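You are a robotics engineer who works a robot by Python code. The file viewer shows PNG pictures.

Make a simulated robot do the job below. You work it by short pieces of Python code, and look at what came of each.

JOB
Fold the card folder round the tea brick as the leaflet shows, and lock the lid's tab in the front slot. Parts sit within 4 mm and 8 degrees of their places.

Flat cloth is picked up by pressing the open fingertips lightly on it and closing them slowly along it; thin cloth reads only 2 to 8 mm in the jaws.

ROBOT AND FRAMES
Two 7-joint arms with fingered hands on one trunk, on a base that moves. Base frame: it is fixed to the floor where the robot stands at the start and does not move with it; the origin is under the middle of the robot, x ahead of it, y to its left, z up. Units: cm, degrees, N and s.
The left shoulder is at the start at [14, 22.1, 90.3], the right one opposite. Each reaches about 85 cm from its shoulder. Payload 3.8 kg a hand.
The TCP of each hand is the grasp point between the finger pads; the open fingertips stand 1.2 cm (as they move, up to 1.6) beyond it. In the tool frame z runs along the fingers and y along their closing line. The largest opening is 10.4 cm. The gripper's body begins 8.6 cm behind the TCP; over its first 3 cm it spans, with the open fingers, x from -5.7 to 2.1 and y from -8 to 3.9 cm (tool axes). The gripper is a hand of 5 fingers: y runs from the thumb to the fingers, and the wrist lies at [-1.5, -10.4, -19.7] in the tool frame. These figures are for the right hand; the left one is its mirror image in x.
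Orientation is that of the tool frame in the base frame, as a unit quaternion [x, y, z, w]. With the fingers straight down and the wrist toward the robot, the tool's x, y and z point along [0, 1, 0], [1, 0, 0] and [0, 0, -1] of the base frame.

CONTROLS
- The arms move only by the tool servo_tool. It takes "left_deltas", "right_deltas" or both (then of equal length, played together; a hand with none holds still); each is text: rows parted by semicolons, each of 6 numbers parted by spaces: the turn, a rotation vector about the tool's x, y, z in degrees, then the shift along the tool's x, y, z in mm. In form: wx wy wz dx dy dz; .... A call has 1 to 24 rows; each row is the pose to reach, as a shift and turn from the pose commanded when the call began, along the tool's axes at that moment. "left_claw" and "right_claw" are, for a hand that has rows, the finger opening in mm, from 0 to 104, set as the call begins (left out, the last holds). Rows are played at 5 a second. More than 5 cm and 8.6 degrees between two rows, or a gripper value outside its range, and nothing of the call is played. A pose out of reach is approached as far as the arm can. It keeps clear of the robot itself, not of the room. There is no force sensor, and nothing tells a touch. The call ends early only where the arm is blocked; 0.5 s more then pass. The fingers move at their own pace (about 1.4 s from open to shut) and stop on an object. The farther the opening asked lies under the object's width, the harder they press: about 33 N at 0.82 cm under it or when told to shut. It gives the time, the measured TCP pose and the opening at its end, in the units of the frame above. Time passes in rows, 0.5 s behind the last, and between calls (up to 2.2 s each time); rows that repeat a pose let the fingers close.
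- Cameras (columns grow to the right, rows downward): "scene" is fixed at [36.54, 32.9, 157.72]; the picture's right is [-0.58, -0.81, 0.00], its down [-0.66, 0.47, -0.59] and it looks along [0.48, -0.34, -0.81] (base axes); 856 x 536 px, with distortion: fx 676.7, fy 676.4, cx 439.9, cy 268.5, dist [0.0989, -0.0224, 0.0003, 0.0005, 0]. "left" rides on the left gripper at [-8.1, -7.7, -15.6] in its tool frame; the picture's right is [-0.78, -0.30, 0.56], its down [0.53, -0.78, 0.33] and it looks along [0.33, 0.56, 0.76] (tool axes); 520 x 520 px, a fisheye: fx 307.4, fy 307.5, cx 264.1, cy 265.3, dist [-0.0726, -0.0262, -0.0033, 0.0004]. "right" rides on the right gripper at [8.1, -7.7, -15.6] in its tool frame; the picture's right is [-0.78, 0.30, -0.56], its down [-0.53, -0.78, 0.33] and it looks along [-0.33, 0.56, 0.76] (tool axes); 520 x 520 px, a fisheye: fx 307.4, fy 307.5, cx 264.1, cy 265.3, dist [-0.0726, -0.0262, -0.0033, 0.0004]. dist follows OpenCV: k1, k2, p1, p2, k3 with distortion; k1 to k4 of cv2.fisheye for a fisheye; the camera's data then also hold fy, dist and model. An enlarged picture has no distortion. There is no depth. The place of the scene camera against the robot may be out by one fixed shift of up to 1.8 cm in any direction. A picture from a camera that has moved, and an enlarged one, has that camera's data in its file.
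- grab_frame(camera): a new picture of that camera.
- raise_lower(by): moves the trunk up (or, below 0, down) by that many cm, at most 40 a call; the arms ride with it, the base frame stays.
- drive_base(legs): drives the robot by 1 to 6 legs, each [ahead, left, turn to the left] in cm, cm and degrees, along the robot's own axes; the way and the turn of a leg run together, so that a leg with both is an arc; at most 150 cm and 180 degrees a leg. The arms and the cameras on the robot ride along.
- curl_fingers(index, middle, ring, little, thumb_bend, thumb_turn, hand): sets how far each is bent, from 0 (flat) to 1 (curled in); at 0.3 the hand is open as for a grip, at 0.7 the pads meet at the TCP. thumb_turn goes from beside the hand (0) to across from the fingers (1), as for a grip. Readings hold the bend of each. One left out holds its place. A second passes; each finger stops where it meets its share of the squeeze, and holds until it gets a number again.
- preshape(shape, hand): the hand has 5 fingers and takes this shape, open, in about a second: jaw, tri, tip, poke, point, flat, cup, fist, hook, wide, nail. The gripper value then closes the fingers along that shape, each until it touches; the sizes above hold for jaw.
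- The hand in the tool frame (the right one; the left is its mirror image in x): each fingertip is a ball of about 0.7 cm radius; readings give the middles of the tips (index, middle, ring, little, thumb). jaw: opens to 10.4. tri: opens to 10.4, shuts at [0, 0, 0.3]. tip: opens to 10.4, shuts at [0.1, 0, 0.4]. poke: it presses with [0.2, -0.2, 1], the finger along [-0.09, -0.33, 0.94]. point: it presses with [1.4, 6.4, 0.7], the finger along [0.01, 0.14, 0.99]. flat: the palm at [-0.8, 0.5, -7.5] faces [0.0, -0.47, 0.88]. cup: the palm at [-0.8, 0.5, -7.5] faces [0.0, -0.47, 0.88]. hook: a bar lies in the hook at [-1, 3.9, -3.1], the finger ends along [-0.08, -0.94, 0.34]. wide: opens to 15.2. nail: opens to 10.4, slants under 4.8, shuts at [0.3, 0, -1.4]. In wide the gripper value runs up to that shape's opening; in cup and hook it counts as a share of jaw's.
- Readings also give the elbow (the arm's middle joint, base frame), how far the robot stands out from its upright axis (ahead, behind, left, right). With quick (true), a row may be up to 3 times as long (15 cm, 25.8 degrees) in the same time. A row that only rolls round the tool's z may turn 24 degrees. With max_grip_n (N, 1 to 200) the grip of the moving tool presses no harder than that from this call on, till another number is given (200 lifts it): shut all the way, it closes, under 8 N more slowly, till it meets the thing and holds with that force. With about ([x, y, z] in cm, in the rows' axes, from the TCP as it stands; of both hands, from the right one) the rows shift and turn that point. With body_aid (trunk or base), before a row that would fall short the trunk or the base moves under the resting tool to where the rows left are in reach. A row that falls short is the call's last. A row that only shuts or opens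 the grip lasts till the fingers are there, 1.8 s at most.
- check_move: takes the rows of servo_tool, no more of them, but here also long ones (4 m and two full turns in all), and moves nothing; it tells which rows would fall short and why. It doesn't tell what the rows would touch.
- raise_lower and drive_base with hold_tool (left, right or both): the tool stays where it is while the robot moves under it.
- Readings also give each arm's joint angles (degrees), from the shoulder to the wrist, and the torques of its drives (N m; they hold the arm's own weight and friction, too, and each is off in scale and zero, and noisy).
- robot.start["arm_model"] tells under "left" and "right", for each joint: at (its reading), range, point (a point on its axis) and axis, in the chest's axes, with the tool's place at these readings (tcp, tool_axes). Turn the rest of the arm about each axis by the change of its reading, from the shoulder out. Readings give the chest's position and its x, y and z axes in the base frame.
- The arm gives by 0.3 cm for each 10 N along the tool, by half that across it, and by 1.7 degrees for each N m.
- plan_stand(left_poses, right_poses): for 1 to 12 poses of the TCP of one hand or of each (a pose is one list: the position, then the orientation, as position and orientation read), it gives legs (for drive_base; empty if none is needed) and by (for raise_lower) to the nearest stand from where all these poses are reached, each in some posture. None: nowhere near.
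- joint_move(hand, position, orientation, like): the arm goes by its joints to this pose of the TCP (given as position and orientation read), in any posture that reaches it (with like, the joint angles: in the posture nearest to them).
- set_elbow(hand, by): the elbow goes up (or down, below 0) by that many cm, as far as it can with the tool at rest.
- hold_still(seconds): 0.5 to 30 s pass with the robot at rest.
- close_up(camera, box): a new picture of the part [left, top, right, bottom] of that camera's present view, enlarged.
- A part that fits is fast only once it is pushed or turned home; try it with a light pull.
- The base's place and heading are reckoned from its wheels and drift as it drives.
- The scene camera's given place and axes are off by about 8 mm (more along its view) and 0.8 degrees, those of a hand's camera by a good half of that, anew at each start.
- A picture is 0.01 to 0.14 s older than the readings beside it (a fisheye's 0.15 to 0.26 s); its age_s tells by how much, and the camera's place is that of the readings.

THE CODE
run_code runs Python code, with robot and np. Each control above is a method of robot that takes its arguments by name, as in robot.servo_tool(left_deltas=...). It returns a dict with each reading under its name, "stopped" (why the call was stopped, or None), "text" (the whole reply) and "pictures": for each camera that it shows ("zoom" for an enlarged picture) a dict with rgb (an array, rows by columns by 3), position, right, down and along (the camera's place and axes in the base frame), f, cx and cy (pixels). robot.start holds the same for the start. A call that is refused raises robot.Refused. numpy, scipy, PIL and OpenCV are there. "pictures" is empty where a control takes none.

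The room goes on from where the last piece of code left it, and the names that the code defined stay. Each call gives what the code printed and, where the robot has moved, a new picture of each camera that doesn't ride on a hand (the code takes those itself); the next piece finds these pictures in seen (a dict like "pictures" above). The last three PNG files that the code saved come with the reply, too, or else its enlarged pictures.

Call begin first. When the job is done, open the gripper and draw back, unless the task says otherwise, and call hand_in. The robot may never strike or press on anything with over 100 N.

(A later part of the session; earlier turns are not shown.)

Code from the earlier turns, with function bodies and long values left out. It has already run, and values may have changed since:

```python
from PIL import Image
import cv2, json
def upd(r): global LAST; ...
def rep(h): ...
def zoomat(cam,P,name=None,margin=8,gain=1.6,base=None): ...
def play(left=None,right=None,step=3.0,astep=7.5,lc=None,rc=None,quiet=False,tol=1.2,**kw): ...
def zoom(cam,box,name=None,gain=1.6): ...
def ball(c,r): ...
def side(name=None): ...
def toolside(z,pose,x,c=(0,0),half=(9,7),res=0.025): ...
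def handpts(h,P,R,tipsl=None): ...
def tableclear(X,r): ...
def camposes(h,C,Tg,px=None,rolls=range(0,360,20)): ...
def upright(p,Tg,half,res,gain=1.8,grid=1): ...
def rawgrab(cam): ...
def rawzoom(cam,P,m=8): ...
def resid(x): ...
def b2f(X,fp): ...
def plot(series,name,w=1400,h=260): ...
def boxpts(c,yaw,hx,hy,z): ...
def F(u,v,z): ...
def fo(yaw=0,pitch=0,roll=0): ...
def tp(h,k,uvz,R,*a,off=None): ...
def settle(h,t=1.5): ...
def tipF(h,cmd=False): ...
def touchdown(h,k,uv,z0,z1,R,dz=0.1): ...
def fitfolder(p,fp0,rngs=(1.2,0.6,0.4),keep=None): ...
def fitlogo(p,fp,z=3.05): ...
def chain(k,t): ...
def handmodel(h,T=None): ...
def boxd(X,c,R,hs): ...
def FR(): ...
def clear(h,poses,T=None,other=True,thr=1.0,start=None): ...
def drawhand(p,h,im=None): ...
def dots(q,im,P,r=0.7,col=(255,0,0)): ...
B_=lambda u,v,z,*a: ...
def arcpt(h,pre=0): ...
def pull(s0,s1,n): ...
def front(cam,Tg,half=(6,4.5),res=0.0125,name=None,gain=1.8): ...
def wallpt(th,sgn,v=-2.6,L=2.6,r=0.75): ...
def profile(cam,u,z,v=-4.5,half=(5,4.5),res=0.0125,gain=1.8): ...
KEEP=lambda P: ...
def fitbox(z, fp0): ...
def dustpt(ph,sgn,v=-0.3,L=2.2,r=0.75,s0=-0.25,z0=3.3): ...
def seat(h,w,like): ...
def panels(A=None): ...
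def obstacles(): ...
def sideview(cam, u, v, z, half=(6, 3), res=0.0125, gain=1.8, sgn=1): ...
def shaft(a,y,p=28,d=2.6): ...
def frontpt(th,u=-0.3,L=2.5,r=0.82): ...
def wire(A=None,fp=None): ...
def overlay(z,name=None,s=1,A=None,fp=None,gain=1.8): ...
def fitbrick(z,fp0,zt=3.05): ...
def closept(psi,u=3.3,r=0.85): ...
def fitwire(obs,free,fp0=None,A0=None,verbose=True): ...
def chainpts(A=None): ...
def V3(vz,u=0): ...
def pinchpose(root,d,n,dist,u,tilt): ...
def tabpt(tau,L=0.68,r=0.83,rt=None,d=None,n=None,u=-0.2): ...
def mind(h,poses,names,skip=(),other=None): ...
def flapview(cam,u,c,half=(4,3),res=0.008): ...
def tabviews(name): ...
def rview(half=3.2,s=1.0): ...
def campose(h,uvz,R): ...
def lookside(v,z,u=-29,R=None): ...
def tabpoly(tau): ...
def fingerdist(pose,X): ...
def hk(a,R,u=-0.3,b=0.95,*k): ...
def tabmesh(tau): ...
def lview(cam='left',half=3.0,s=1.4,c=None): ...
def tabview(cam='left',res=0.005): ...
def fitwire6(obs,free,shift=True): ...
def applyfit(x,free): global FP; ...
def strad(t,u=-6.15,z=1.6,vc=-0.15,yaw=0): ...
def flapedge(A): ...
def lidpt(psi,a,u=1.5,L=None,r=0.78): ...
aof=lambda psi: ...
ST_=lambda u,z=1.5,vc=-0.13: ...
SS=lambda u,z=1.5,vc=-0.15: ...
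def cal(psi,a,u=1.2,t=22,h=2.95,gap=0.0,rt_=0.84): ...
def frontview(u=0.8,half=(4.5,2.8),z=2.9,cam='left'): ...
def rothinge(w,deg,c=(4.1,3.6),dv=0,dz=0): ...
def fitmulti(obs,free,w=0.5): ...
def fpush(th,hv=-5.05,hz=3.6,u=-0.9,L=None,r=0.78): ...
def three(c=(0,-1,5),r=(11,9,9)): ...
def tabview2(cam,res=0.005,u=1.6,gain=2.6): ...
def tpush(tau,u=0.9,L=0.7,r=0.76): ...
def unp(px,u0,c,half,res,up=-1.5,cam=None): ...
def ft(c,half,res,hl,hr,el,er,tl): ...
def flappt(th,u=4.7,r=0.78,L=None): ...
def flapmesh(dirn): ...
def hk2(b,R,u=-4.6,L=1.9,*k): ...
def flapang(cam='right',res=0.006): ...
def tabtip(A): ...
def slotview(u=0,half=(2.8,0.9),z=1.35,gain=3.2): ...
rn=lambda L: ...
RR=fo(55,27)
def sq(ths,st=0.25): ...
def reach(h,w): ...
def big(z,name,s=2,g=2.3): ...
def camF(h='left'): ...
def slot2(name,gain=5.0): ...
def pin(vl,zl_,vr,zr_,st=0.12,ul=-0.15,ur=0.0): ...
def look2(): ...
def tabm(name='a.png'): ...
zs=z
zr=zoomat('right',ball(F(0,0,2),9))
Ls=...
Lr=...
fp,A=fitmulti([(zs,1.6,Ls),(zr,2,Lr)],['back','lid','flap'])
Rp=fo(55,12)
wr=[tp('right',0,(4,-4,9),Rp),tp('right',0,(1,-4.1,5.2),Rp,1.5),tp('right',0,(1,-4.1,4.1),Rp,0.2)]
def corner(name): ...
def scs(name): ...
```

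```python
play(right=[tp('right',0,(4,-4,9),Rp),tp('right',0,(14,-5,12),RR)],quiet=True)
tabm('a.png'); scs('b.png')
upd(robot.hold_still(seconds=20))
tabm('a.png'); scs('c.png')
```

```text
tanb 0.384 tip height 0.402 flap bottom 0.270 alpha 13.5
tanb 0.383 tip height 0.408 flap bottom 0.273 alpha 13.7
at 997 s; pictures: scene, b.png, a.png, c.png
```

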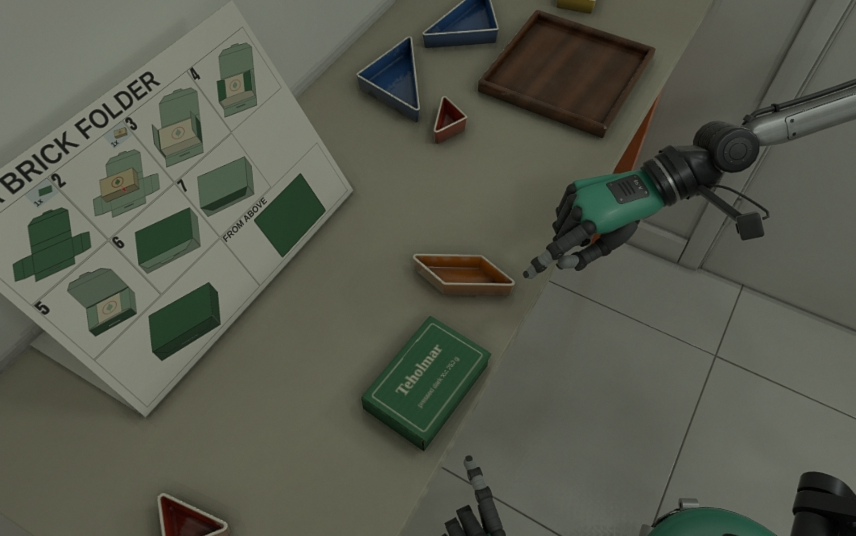

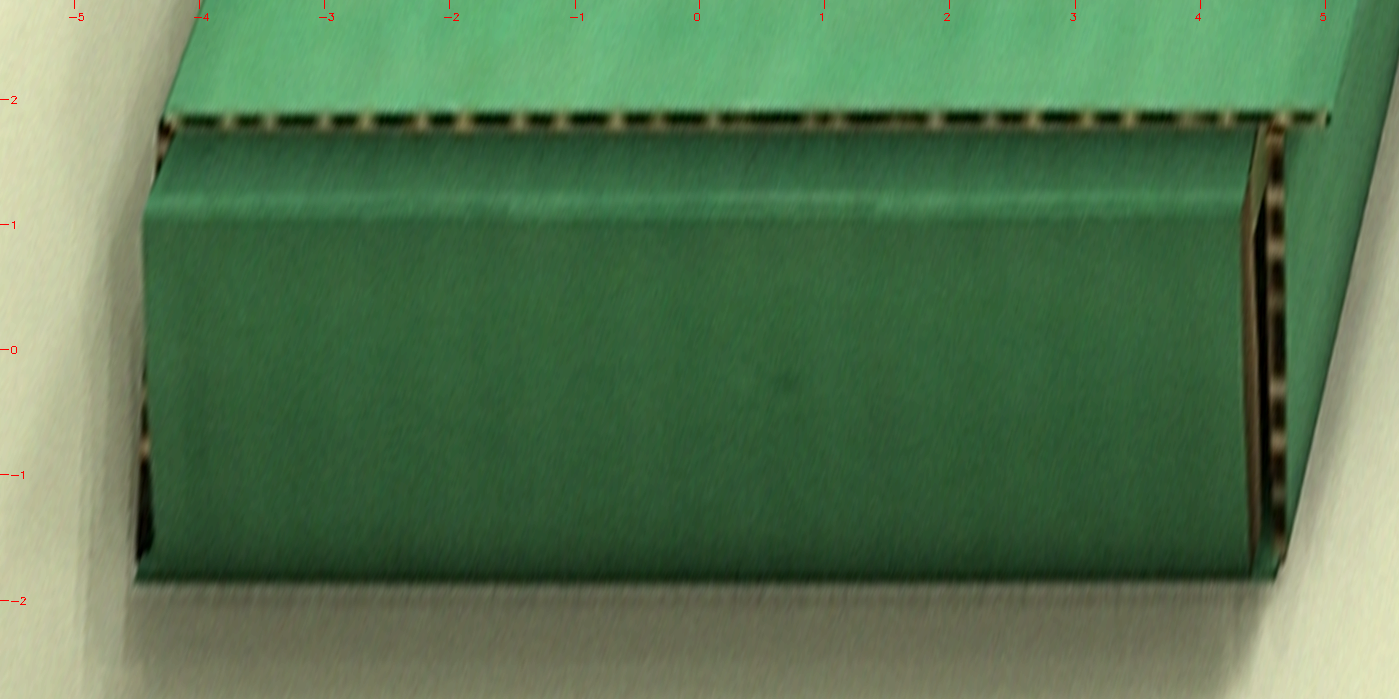

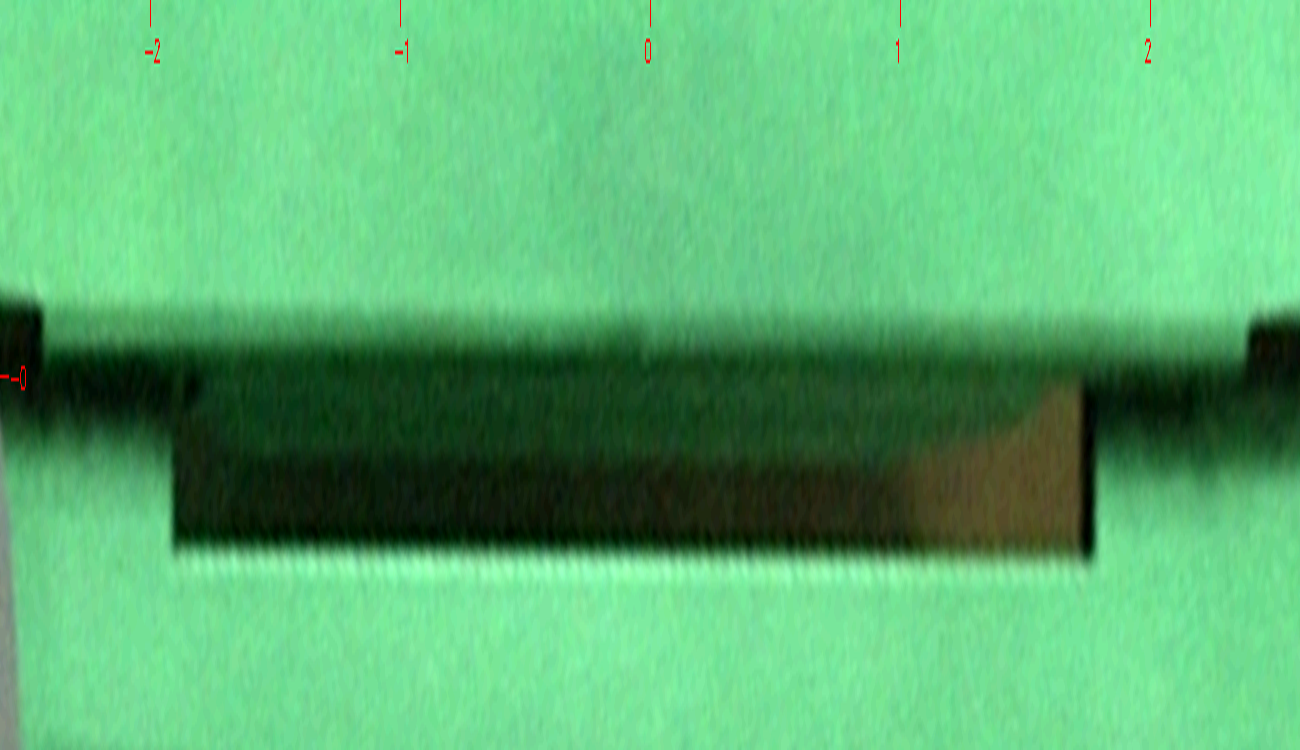

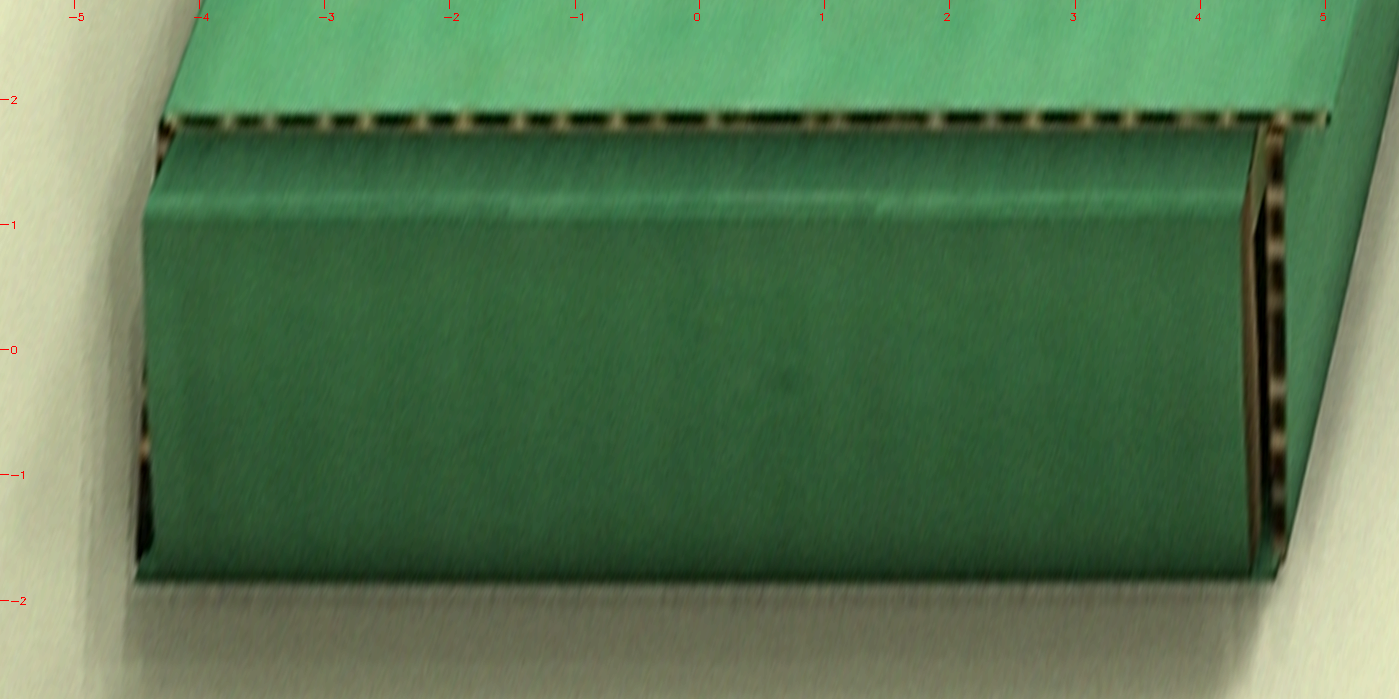

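```python
for nm,box in zip('abc',([60,255,150,345],[125,195,215,285],[185,145,275,225])):
    z=zoom('scene',box,None); big(z,nm+'.png',1.5,2.0)
```

```text
at 997 s; pictures: a.png, b.png, c.png
```

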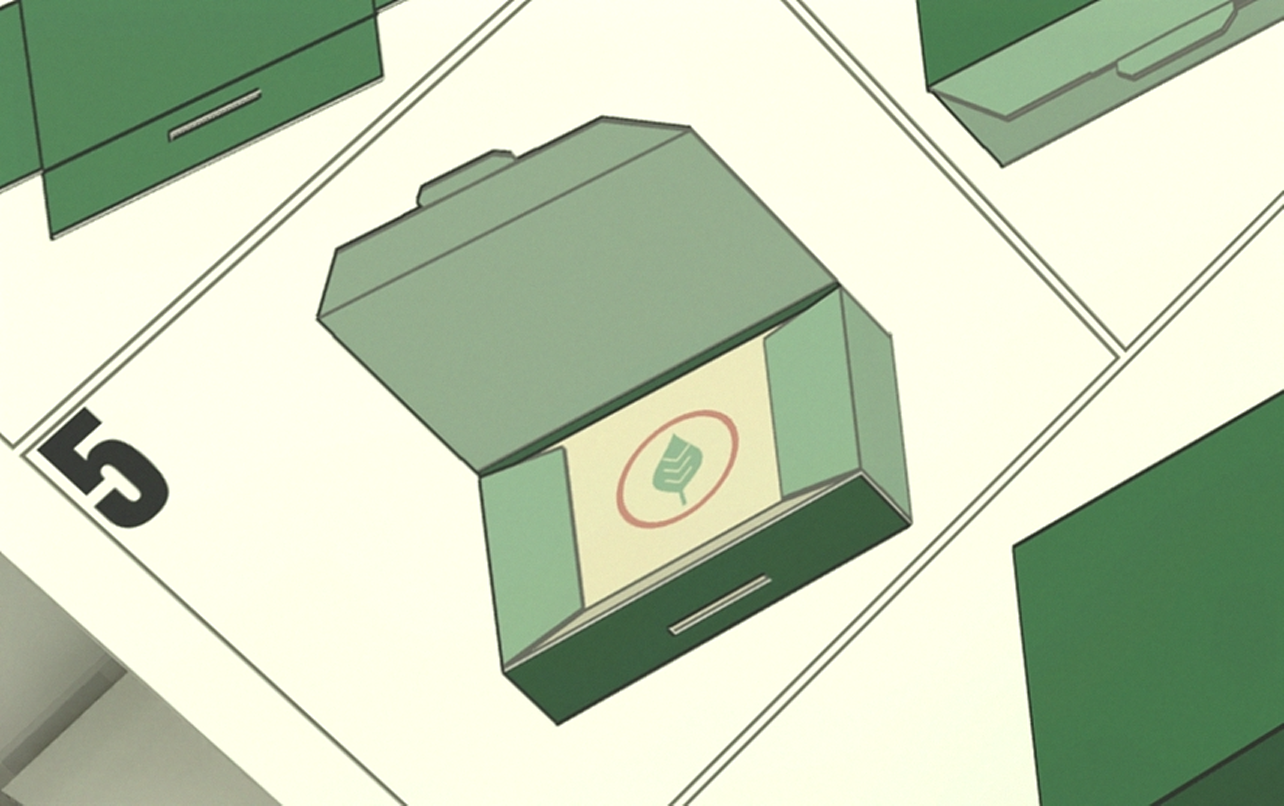

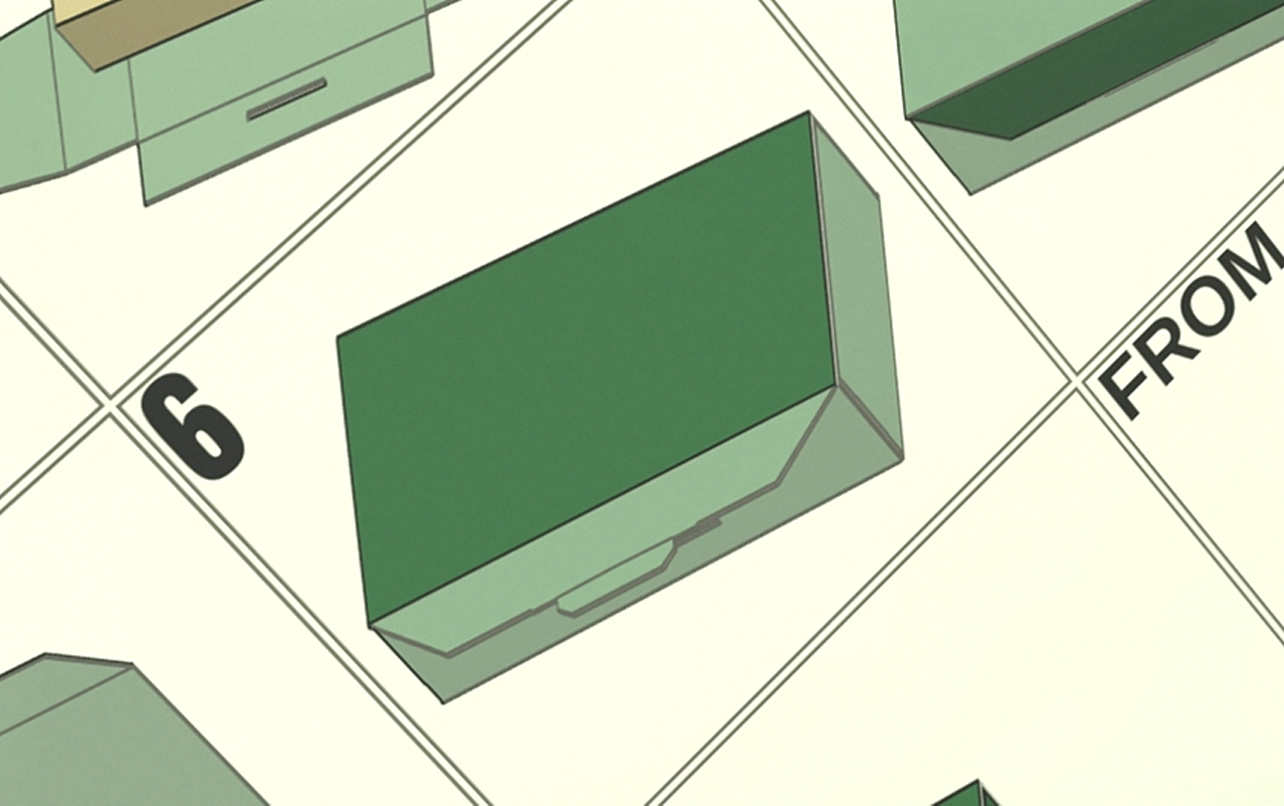

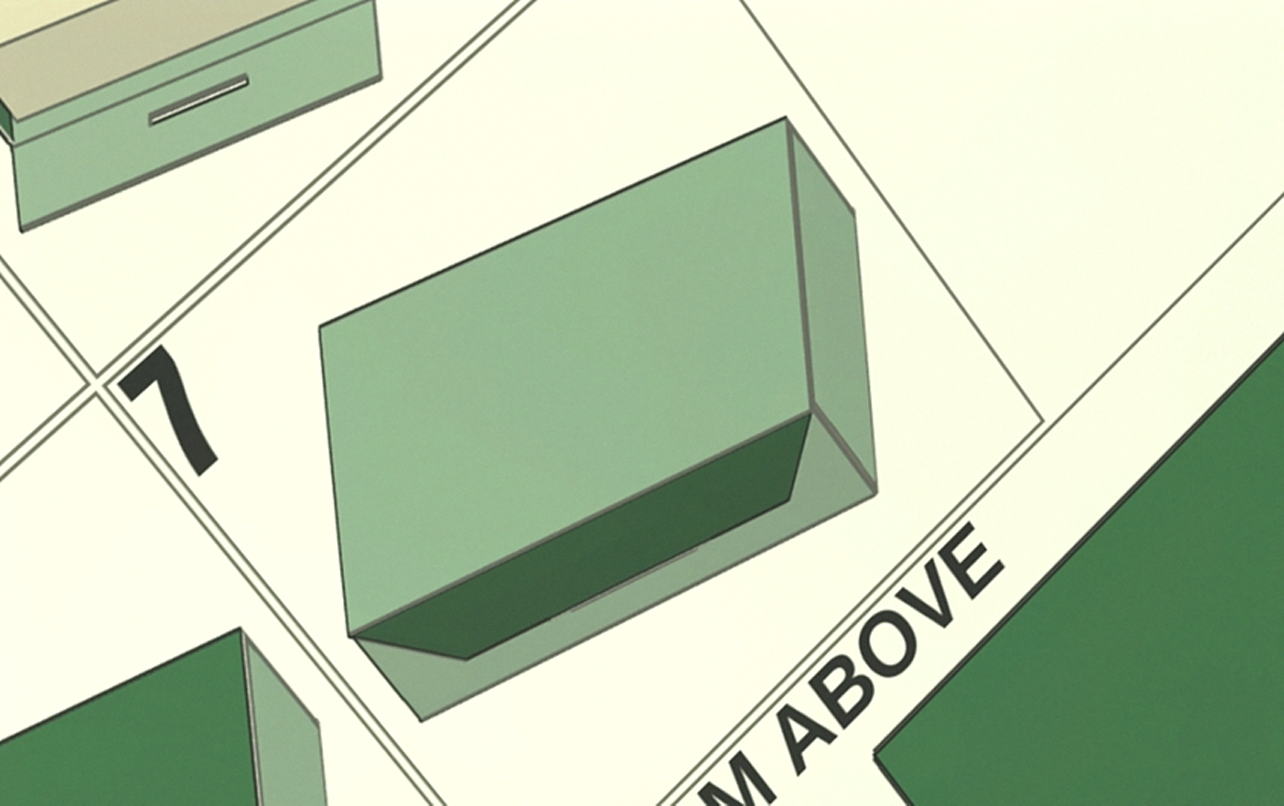

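```python
def scm(name=None):
    im=sideview('scene',-6.79,-0.2,1.8,half=(5.6,2.8),res=0.008,sgn=-1,gain=2.6)
    if name:
        a=im[:,:250]; b=im[:,-300:]; Image.fromarray(cv2.resize(np.c_[a.transpose(0,2,1),b.transpose(0,2,1)].transpose(0,2,1).copy(),None,fx=2.4,fy=1.2,interpolation=cv2.INTER_CUBIC)).save(name)
    return im
Rq=fo(70,4)
wr=[tp('right',0,(6,1,11),Rq),tp('right',0,(0,2.6,6),Rq),tp('right',0,(0,2.6,4.7),Rq,0.5)]
clear('right',wr,thr=1.2); play(right=wr); print(tipF('right')[0])
scm('b.png')
play(right=[tp('right',0,(0,2.6,4.05),Rq,0.15)]); print(tipF('right')[0]); tabm('a.png'); scm('c.png')
```

```text
right clearance {('lid', 'i3T'): 0.44, ('brick', 'i3T'): 1.09, ('lid', 'i3'): 0.88}
right T [ 68.1  -24.27  82.24] err [-0.07  0.02 -0.02] rot [ 0.09 -0.1   0.03] open 9.59 q [ 80.  31. -86.  72.  99. -44. -34.]
[0.15 2.49 4.81]
right T [ 68.28 -24.24  81.66] err [0.1  0.05 0.05] rot [ 0.09 -0.1   0.03] open 9.59 q [ 79.  31. -86.  71.  99. -43. -34.]
[0.1  2.67 4.23]
tanb 0.383 tip height 0.407 flap bottom 0.274 alpha 13.6
at 1000 s; pictures: scene, b.png, a.png, c.png
```

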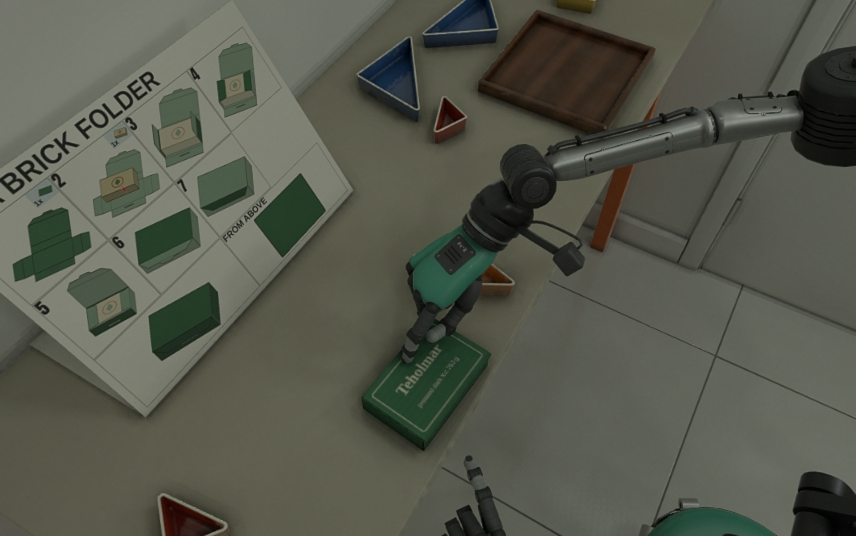

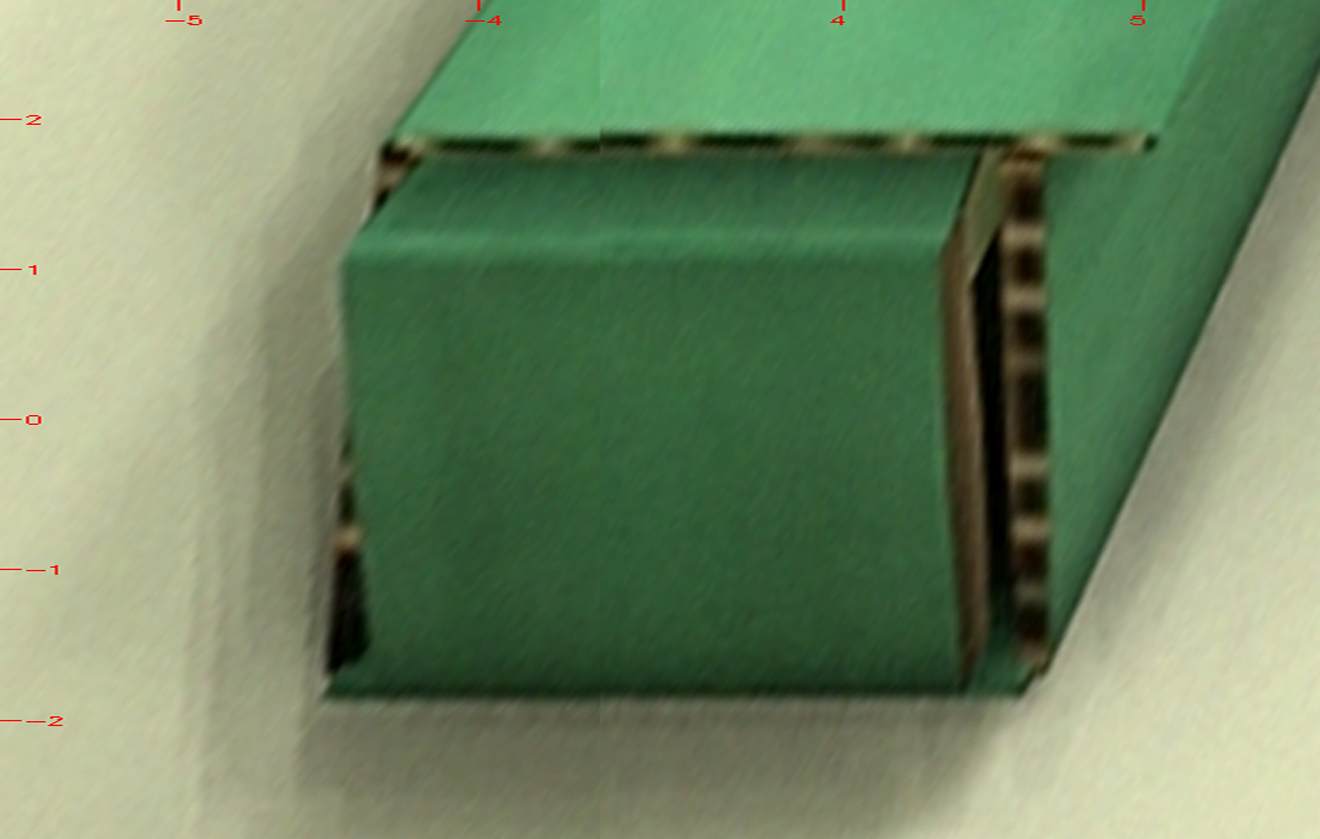

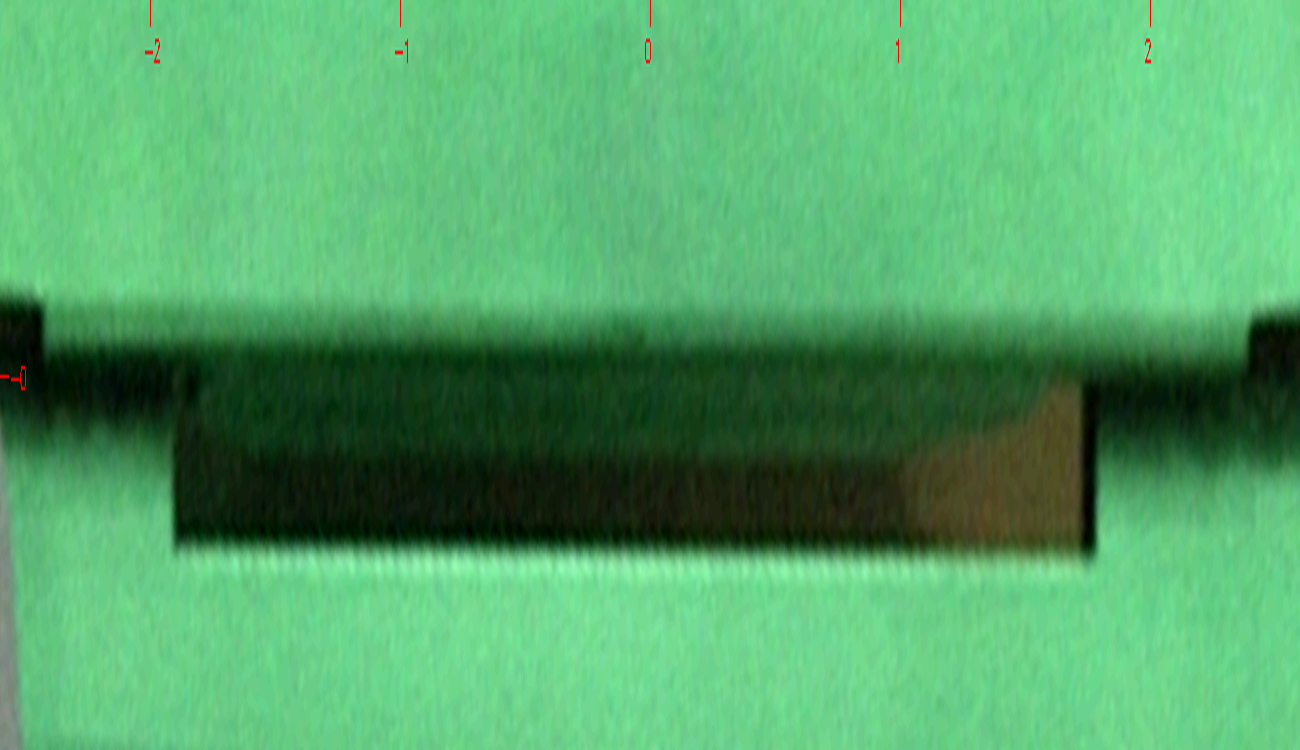

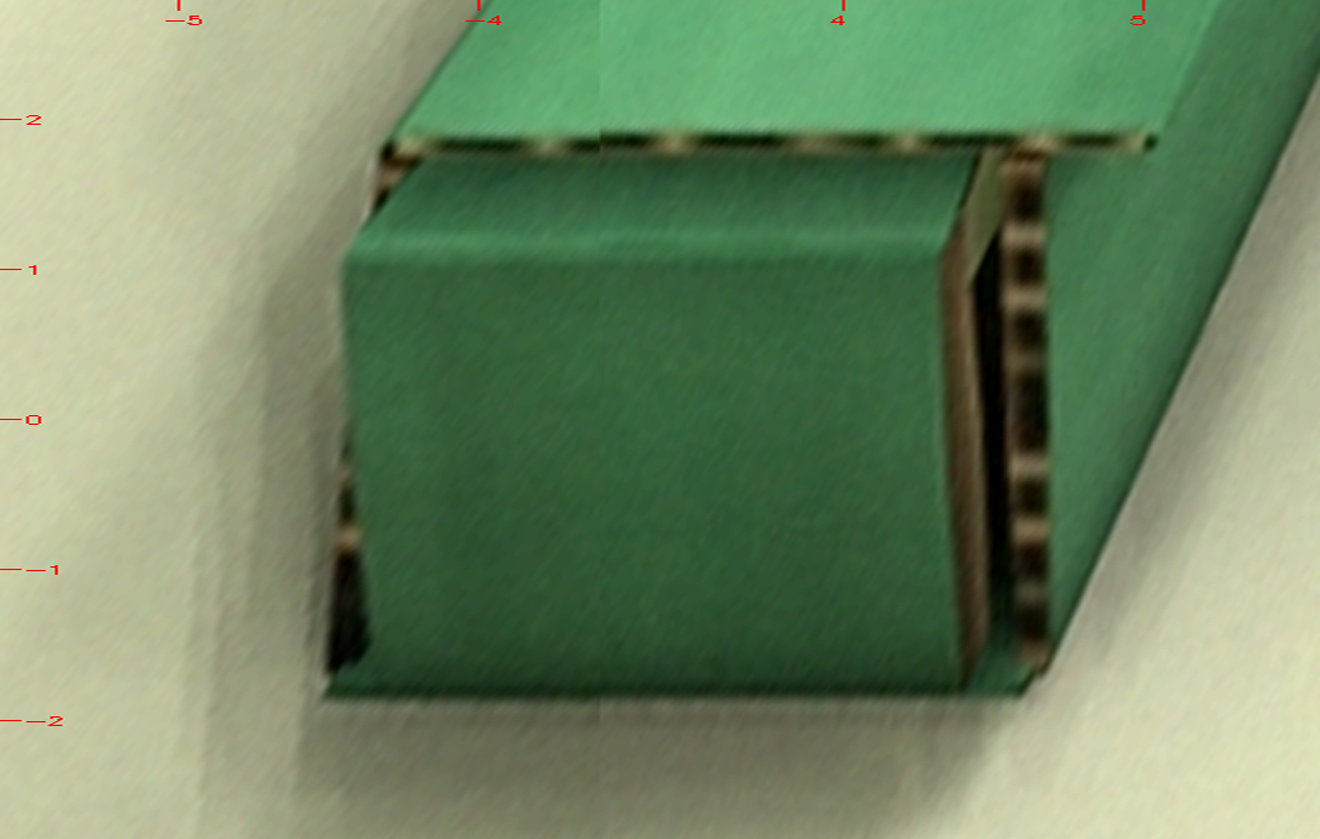

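```python
play(right=[tp('right',0,(0,2.6,3.85),Rq,0.1)]); print(tipF('right')[0]); tabm('a.png')
play(right=[tp('right',0,(0,2.95,3.85),Rq,0.1)]); print(tipF('right')[0]); tabm('a.png'); scm('c.png')
```

```text
right T [ 68.2  -24.35  81.55] err [ 0.02 -0.06  0.14] rot [ 0.45 -0.14 -0.08] open 0.01 q [ 79.  31. -86.  71.  99. -43. -35.]
[0.11 2.63 4.15]
tanb 0.382 tip height 0.407 flap bottom 0.275 alpha 13.5
right T [ 68.51 -24.36  81.51] err [-0.02 -0.03  0.1 ] rot [ 0.56 -0.19 -0.08] open 0.01 q [ 79.  31. -85.  70.  99. -44. -36.]
[0.01 2.86 4.14]
tanb 0.382 tip height 0.405 flap bottom 0.272 alpha 13.6
at 1002 s; pictures: scene, a.png, c.png
```

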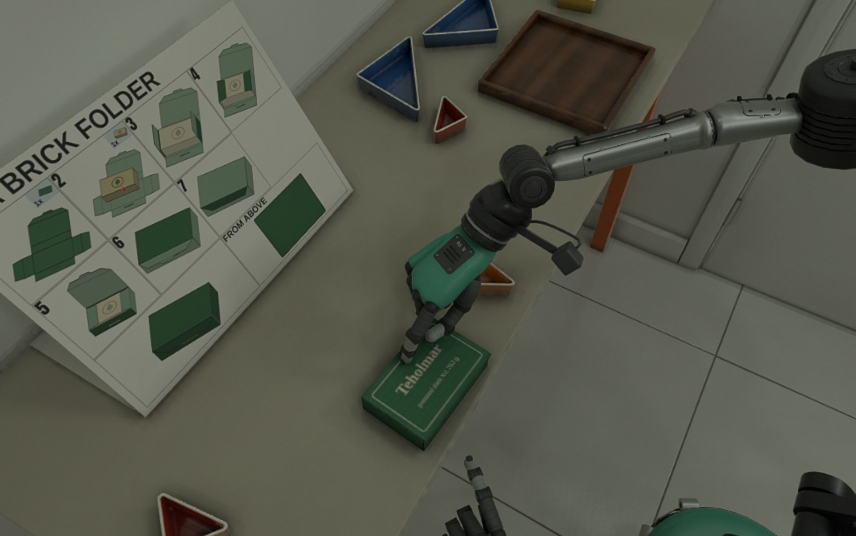

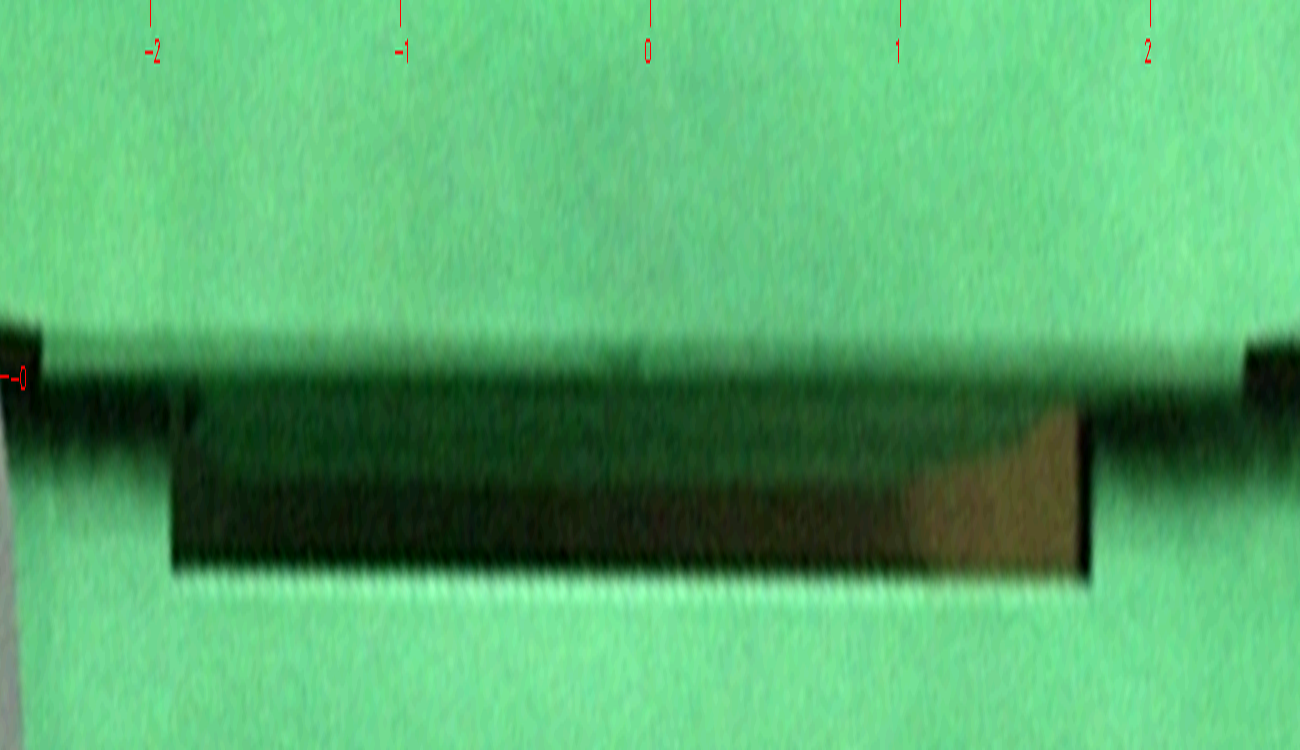

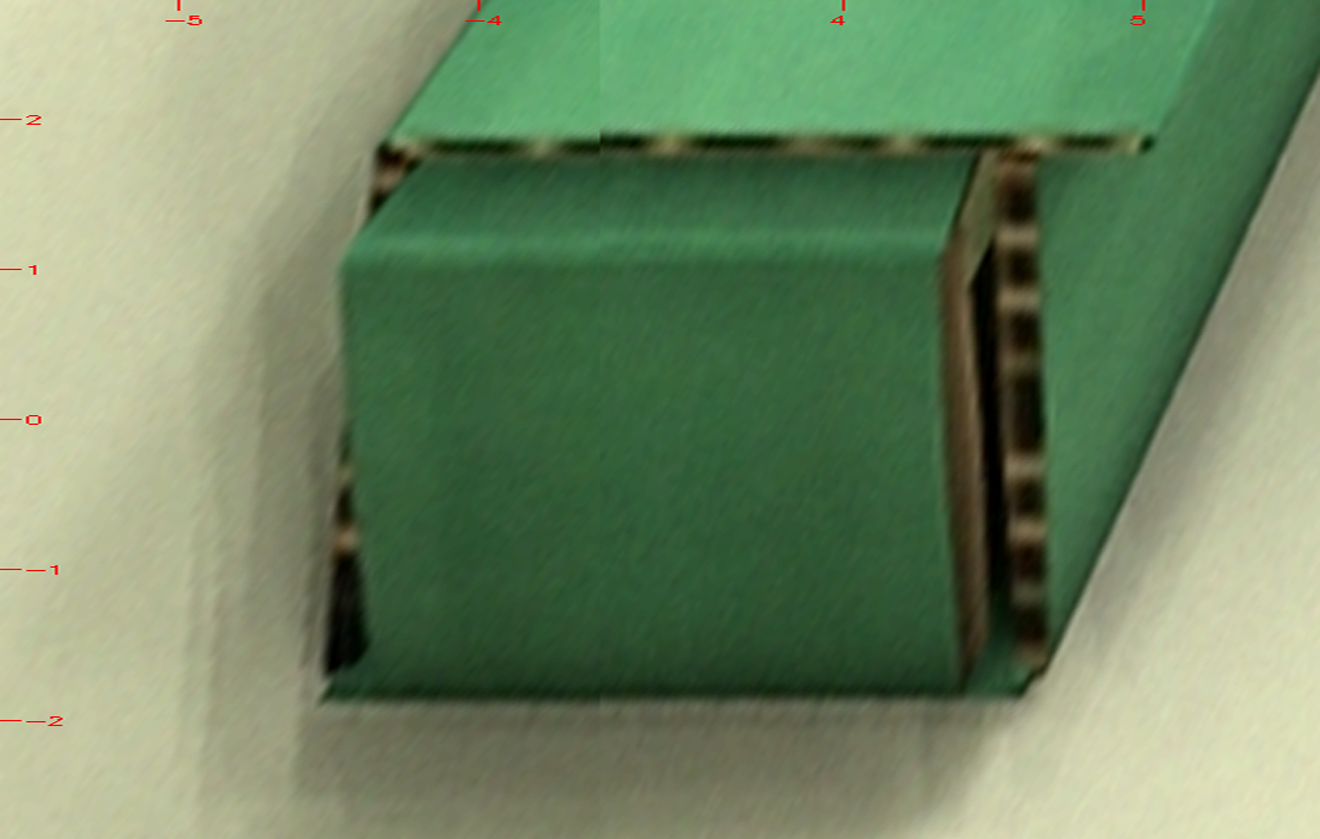

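```python
play(right=[tp('right',0,(0,3.3,3.85),Rq,0.1)]); print(tipF('right')[0]); tabm('a.png'); scm('c.png')
```

```text
right T [ 68.7  -24.29  81.53] err [-0.17  0.08  0.12] rot [ 0.55 -0.2   0.15] open 0.01 q [ 79.  30. -85.  69. 100. -44. -37.]
[-0.03  3.08  4.09]
tanb 0.384 tip height 0.405 flap bottom 0.266 alpha 14.0
at 1003 s; pictures: scene, a.png, c.png
```

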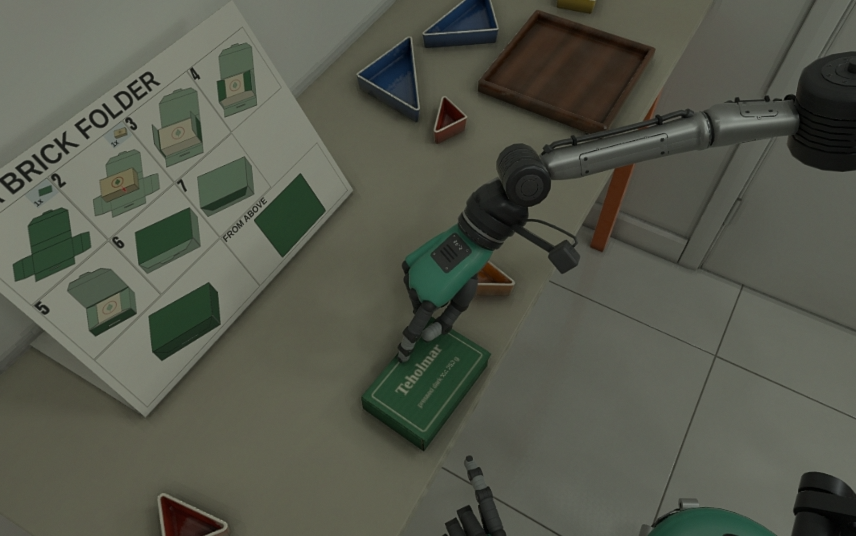

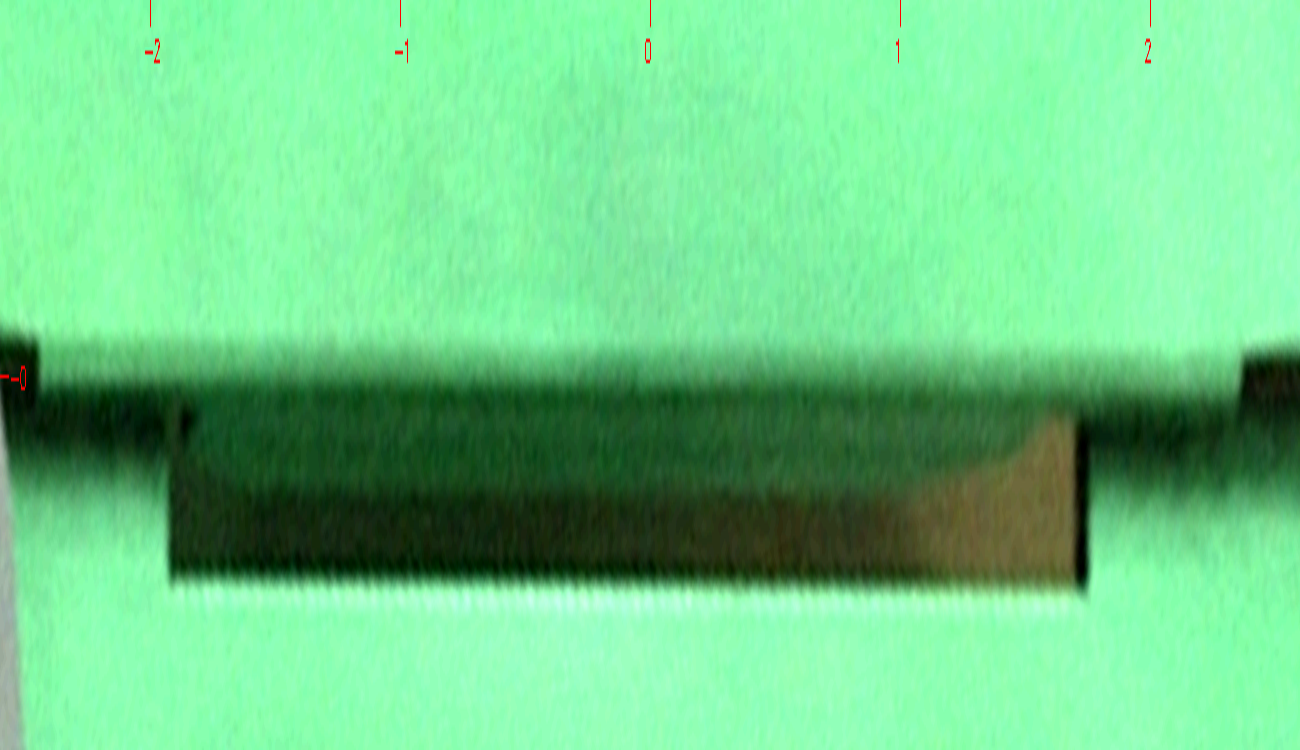

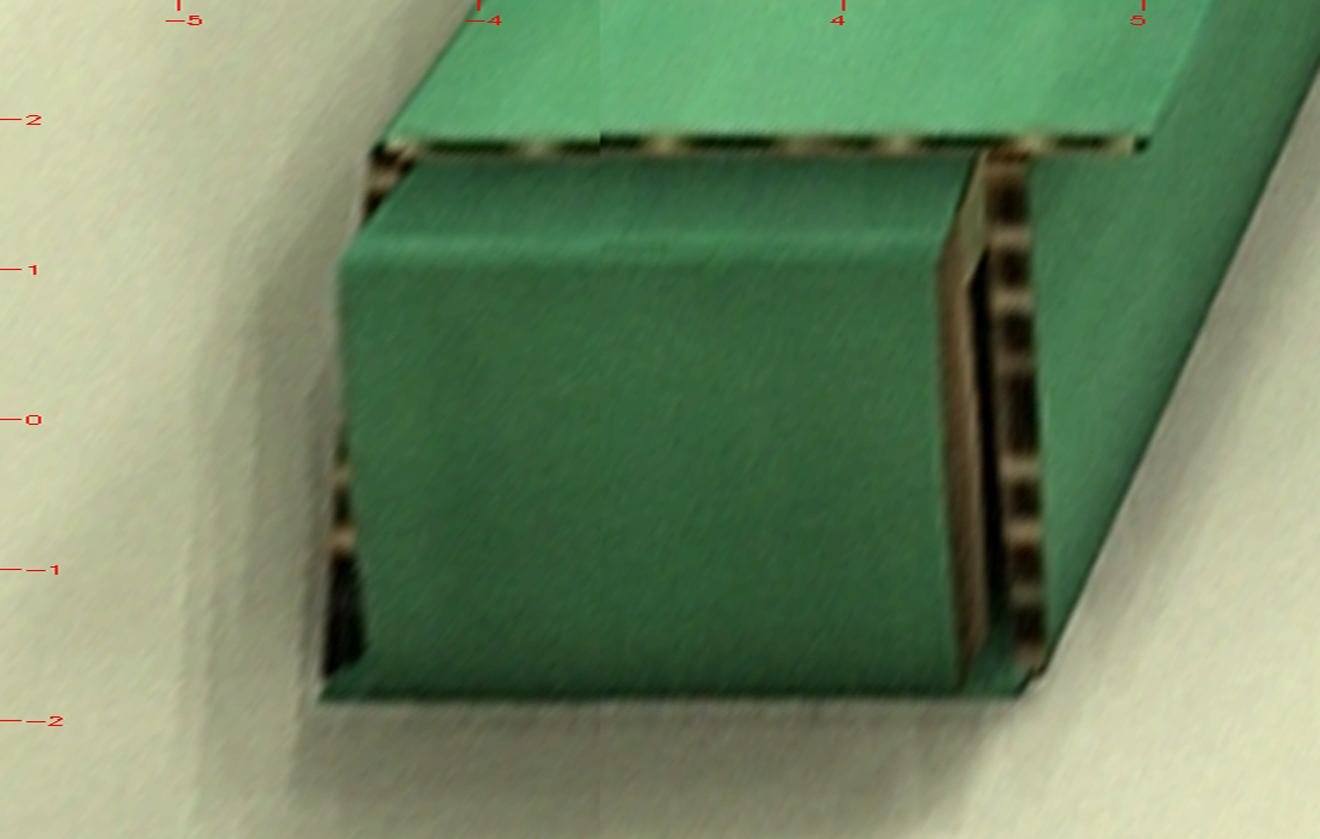

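```python
from scipy.ndimage import shift as ndshift, gaussian_filter
from scipy.optimize import minimize
def regshift(A_,B_,box,only=None):
    x0,y0,x1,y1=box; a=gaussian_filter(A_[...,:2].astype(float),(1.5,1.5,0)); b=gaussian_filter(B_[...,:2].astype(float),(1.5,1.5,0))
    ta=a[y0:y1,x0:x1]; ta=(ta-ta.mean((0,1)))/ta.std((0,1))
    def f(s):
        M=np.float32([[1,0,x0+s[0]],[0,1,y0+s[1]]]); tb=cv2.warpAffine(b.astype(np.float32),M,(x1-x0,y1-y0),flags=cv2.INTER_CUBIC|cv2.WARP_INVERSE_MAP)
        tb=(tb-tb.mean((0,1)))/tb.std((0,1)); return ((ta-tb)**2).mean()
    best=min(((f((dx,dy)),dx,dy) for dx in range(-90,91,3) for dy in range(-18,19,3)))
    r=minimize(f,best[1:],method='Nelder-Mead',options=dict(initial_simplex=np.array(best[1:])+np.array([[0,0],[2,0],[0,2]]),xatol=0.05)); return r.x
def cmp(A_,B_):
    out={}
    for nm,box in dict(lidB=(440,125,590,170),lidF=(1060,125,1190,170),wallTop=(1000,175,1075,330),wallMid=(1000,380,1075,520),baseB=(300,640,400,715),sideTop=(320,200,420,300)).items():
        out[nm]=(regshift(A_,B_,box)/[300,150]).round(3).tolist()
    print(out)
I0=np.array(Image.open('b.png')); I1=np.array(Image.open('c.png')); cmp(I0,I1)
```

```text
{'lidB': [-0.035, 0.014], 'lidF': [-0.032, 0.01], 'wallTop': [-0.044, 0.012], 'wallMid': [-0.03, 0.013], 'baseB': [-0.013, 0.016], 'sideTop': [-0.025, 0.034]}
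at 1003 s; pictures: none, as the robot has not moved
```

```python
play(right=[tp('right',0,(0,3.3,4.8),Rq,0.3),tp('right',0,(0,2.6,7),Rq),tp('right',0,(6,1,11),Rq),tp('right',0,(14,-5,12),RR)],quiet=True)
tabm('a.png')
zs=zoomat('scene',ball(F(0,0,2),11)); zr=zoomat('right',ball(F(0,0,2),9)); overlay(zs,'b.png',1.6); overlay(zr,'c.png',2)
for yw,pt in ((32,45),(32,52),(20,50),(40,50)):
    RA,RB=fo(-yw,pt),fo(yw,pt)
    wl=[tp('left',0,(-6,-10,4),RA),tp('left',0,(-6.8,-6.5,2.0),RA),tp('left',0,(-6.8,-5.3,2.0),RA),tp('left',0,(-6.8,-5.3,3.3),RA)]
    wr=[tp('right',0,(8,-10,6),RB),tp('right',0,(6.8,-6.5,2.0),RB),tp('right',0,(6.8,-5.3,2.0),RB),tp('right',0,(6.8,-5.3,3.3),RB)]
    print(yw,pt,reach('left',wl),reach('right',wr)); clear('left',wl[:3],other=wr[-1],thr=1.2); clear('right',wr[:3],other=wl[-1],thr=1.2)
```

```text
tanb 0.386 tip height 0.414 flap bottom 0.278 alpha 13.7
32 45 True True
left clearance {('wallL', 'i3T'): -0.0, ('front', 'i3'): -0.03, ('front', 'i3T'): -0.26, ('flap', 'i3T'): 0.26, ('wallL', 'i3'): 0.22, ('dustL', 'i3'): 0.69, ('lid', 'i2'): 0.43, ('lid', 'i3'): 0.33, ('lid', 'i3T'): 0.81, ('flap', 'i3'): 0.46, ('table', 'm1'): 1.11, ('table', 'm2'): 1.13, ('table', 'r2'): 0.92, ('table', 'l2'): 1.1, ('brick', 'i3'): 1.06, ('brick', 'i3T'): 0.8, ('wallL', 'i2'): 0.89, ('dustL', 'i2'): 1.06, ('dustL', 'i3T'): 0.79, ('front', 'i2'): 0.69, ('flap', 'i2'): 1.08}
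right clearance {('front', 'i3T'): -0.1, ('flap', 'i3T'): 0.39, ('wallR', 'i3'): 0.39, ('wallR', 'i3T'): 0.15, ('front', 'i3'): 0.16, ('lid', 'i3'): 0.53, ('lid', 'i3T'): 0.87, ('flap', 'i3'): 0.63, ('brick', 'i3T'): 0.98, ('wallR', 'i2'): 1.13, ('dustR', 'i3'): 0.87, ('dustR', 'i3T'): 0.92, ('front', 'i2'): 0.94, ('lid', 'i2'): 0.69}
32 52 True True
left clearance {('table', 'r1'): 0.5, ('front', 'i3T'): -0.25, ('flap', 'i3T'): 0.27, ('table', 'm1'): 0.52, ('table', 'm2'): 0.6, ('table', 'r2'): 0.29, ('table', 'l2'): 0.44, ('wallL', 'i3'): 0.26, ('wallL', 'i3T'): 0.0, ('dustL', 'i3T'): 0.79, ('front', 'i3'): 0.02, ('lid', 'i2'): 0.61, ('lid', 'i3'): 0.44, ('lid', 'i3T'): 0.79, ('flap', 'i3'): 0.5, ('table', 'l1'): 1.17, ('table', 'l3'): 0.96, ('table', 't3T'): 1.15, ('brick', 'i3'): 1.1, ('brick', 'i3T'): 0.81, ('wallL', 'i2'): 1.05, ('dustL', 'i3'): 0.74, ('front', 'i2'): 0.86}
right clearance {('front', 'i3T'): -0.1, ('flap', 'i3T'): 0.4, ('wallR', 'i3'): 0.43, ('wallR', 'i3T'): 0.15, ('front', 'i3'): 0.2, ('lid', 'i3'): 0.65, ('lid', 'i3T'): 0.88, ('flap', 'i3'): 0.66, ('brick', 'i3T'): 0.98, ('dustR', 'i3'): 0.93, ('dustR', 'i3T'): 0.93, ('front', 'i2'): 1.09, ('lid', 'i2'): 0.87}
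20 50 True True
left clearance {('wallL', 'i3T'): -0.01, ('front', 'i3T'): -0.27, ('flap', 'i3T'): 0.28, ('wallL', 'i3'): 0.26, ('dustL', 'i3T'): 0.78, ('front', 'i3'): 0.02, ('lid', 'i2'): 0.58, ('lid', 'i3'): 0.42, ('lid', 'i3T'): 0.8, ('flap', 'i3'): 0.47, ('brick', 'i3'): 1.1, ('brick', 'i3T'): 0.8, ('wallL', 'i2'): 1.06, ('dustL', 'i3'): 0.74, ('front', 'i2'): 0.85, ('flap', 'i2'): 1.1}
right clearance {('front', 'i3T'): -0.1, ('flap', 'i3T'): 0.39, ('wallR', 'i3'): 0.45, ('wallR', 'i3T'): 0.16, ('front', 'i3'): 0.21, ('lid', 'i3'): 0.63, ('lid', 'i3T'): 0.88, ('flap', 'i3'): 0.61, ('brick', 'i3T'): 0.98, ('dustR', 'i3'): 0.93, ('dustR', 'i3T'): 0.93, ('front', 'i2'): 1.08, ('lid', 'i2'): 0.84}
40 50 True True
left clearance {('table', 'm1'): 0.52, ('table', 'm2'): 0.15, ('table', 'r1'): 0.7, ('table', 'r2'): -0.35, ('table', 'l2'): -0.24, ('table', 'l3'): -0.0, ('front', 'i3'): -0.01, ('front', 'i3T'): -0.24, ('flap', 'i3T'): 0.25, ('table', 'r3'): 0.23, ('wallL', 'i3'): 0.23, ('wallL', 'i3T'): 0.01, ('lid', 'i2'): 0.54, ('lid', 'i3'): 0.4, ('lid', 'i3T'): 0.8, ('flap', 'i3'): 0.51, ('table', 'm3'): 1.09, ('table', 'r3T'): 1.18, ('table', 'l3T'): 0.83, ('table', 't3'): 1.09, ('table', 't3T'): 1.01, ('brick', 'i3'): 1.08, ('brick', 'i3T'): 0.82, ('wallL', 'i2'): 0.96, ('dustL', 'i2'): 1.13, ('dustL', 'i3'): 0.72, ('dustL', 'i3T'): 0.79, ('front', 'i2'): 0.78}
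right clearance {('front', 'i3T'): -0.1, ('flap', 'i3T'): 0.4, ('wallR', 'i3'): 0.4, ('wallR', 'i3T'): 0.15, ('front', 'i3'): 0.17, ('lid', 'i3'): 0.6, ('lid', 'i3T'): 0.88, ('flap', 'i3'): 0.68, ('brick', 'i3T'): 0.98, ('wallR', 'i2'): 1.19, ('dustR', 'i3'): 0.89, ('dustR', 'i3T'): 0.92, ('front', 'i2'): 1.01, ('lid', 'i2'): 0.8}
at 1006 s; pictures: scene, a.png, b.png, c.png
```

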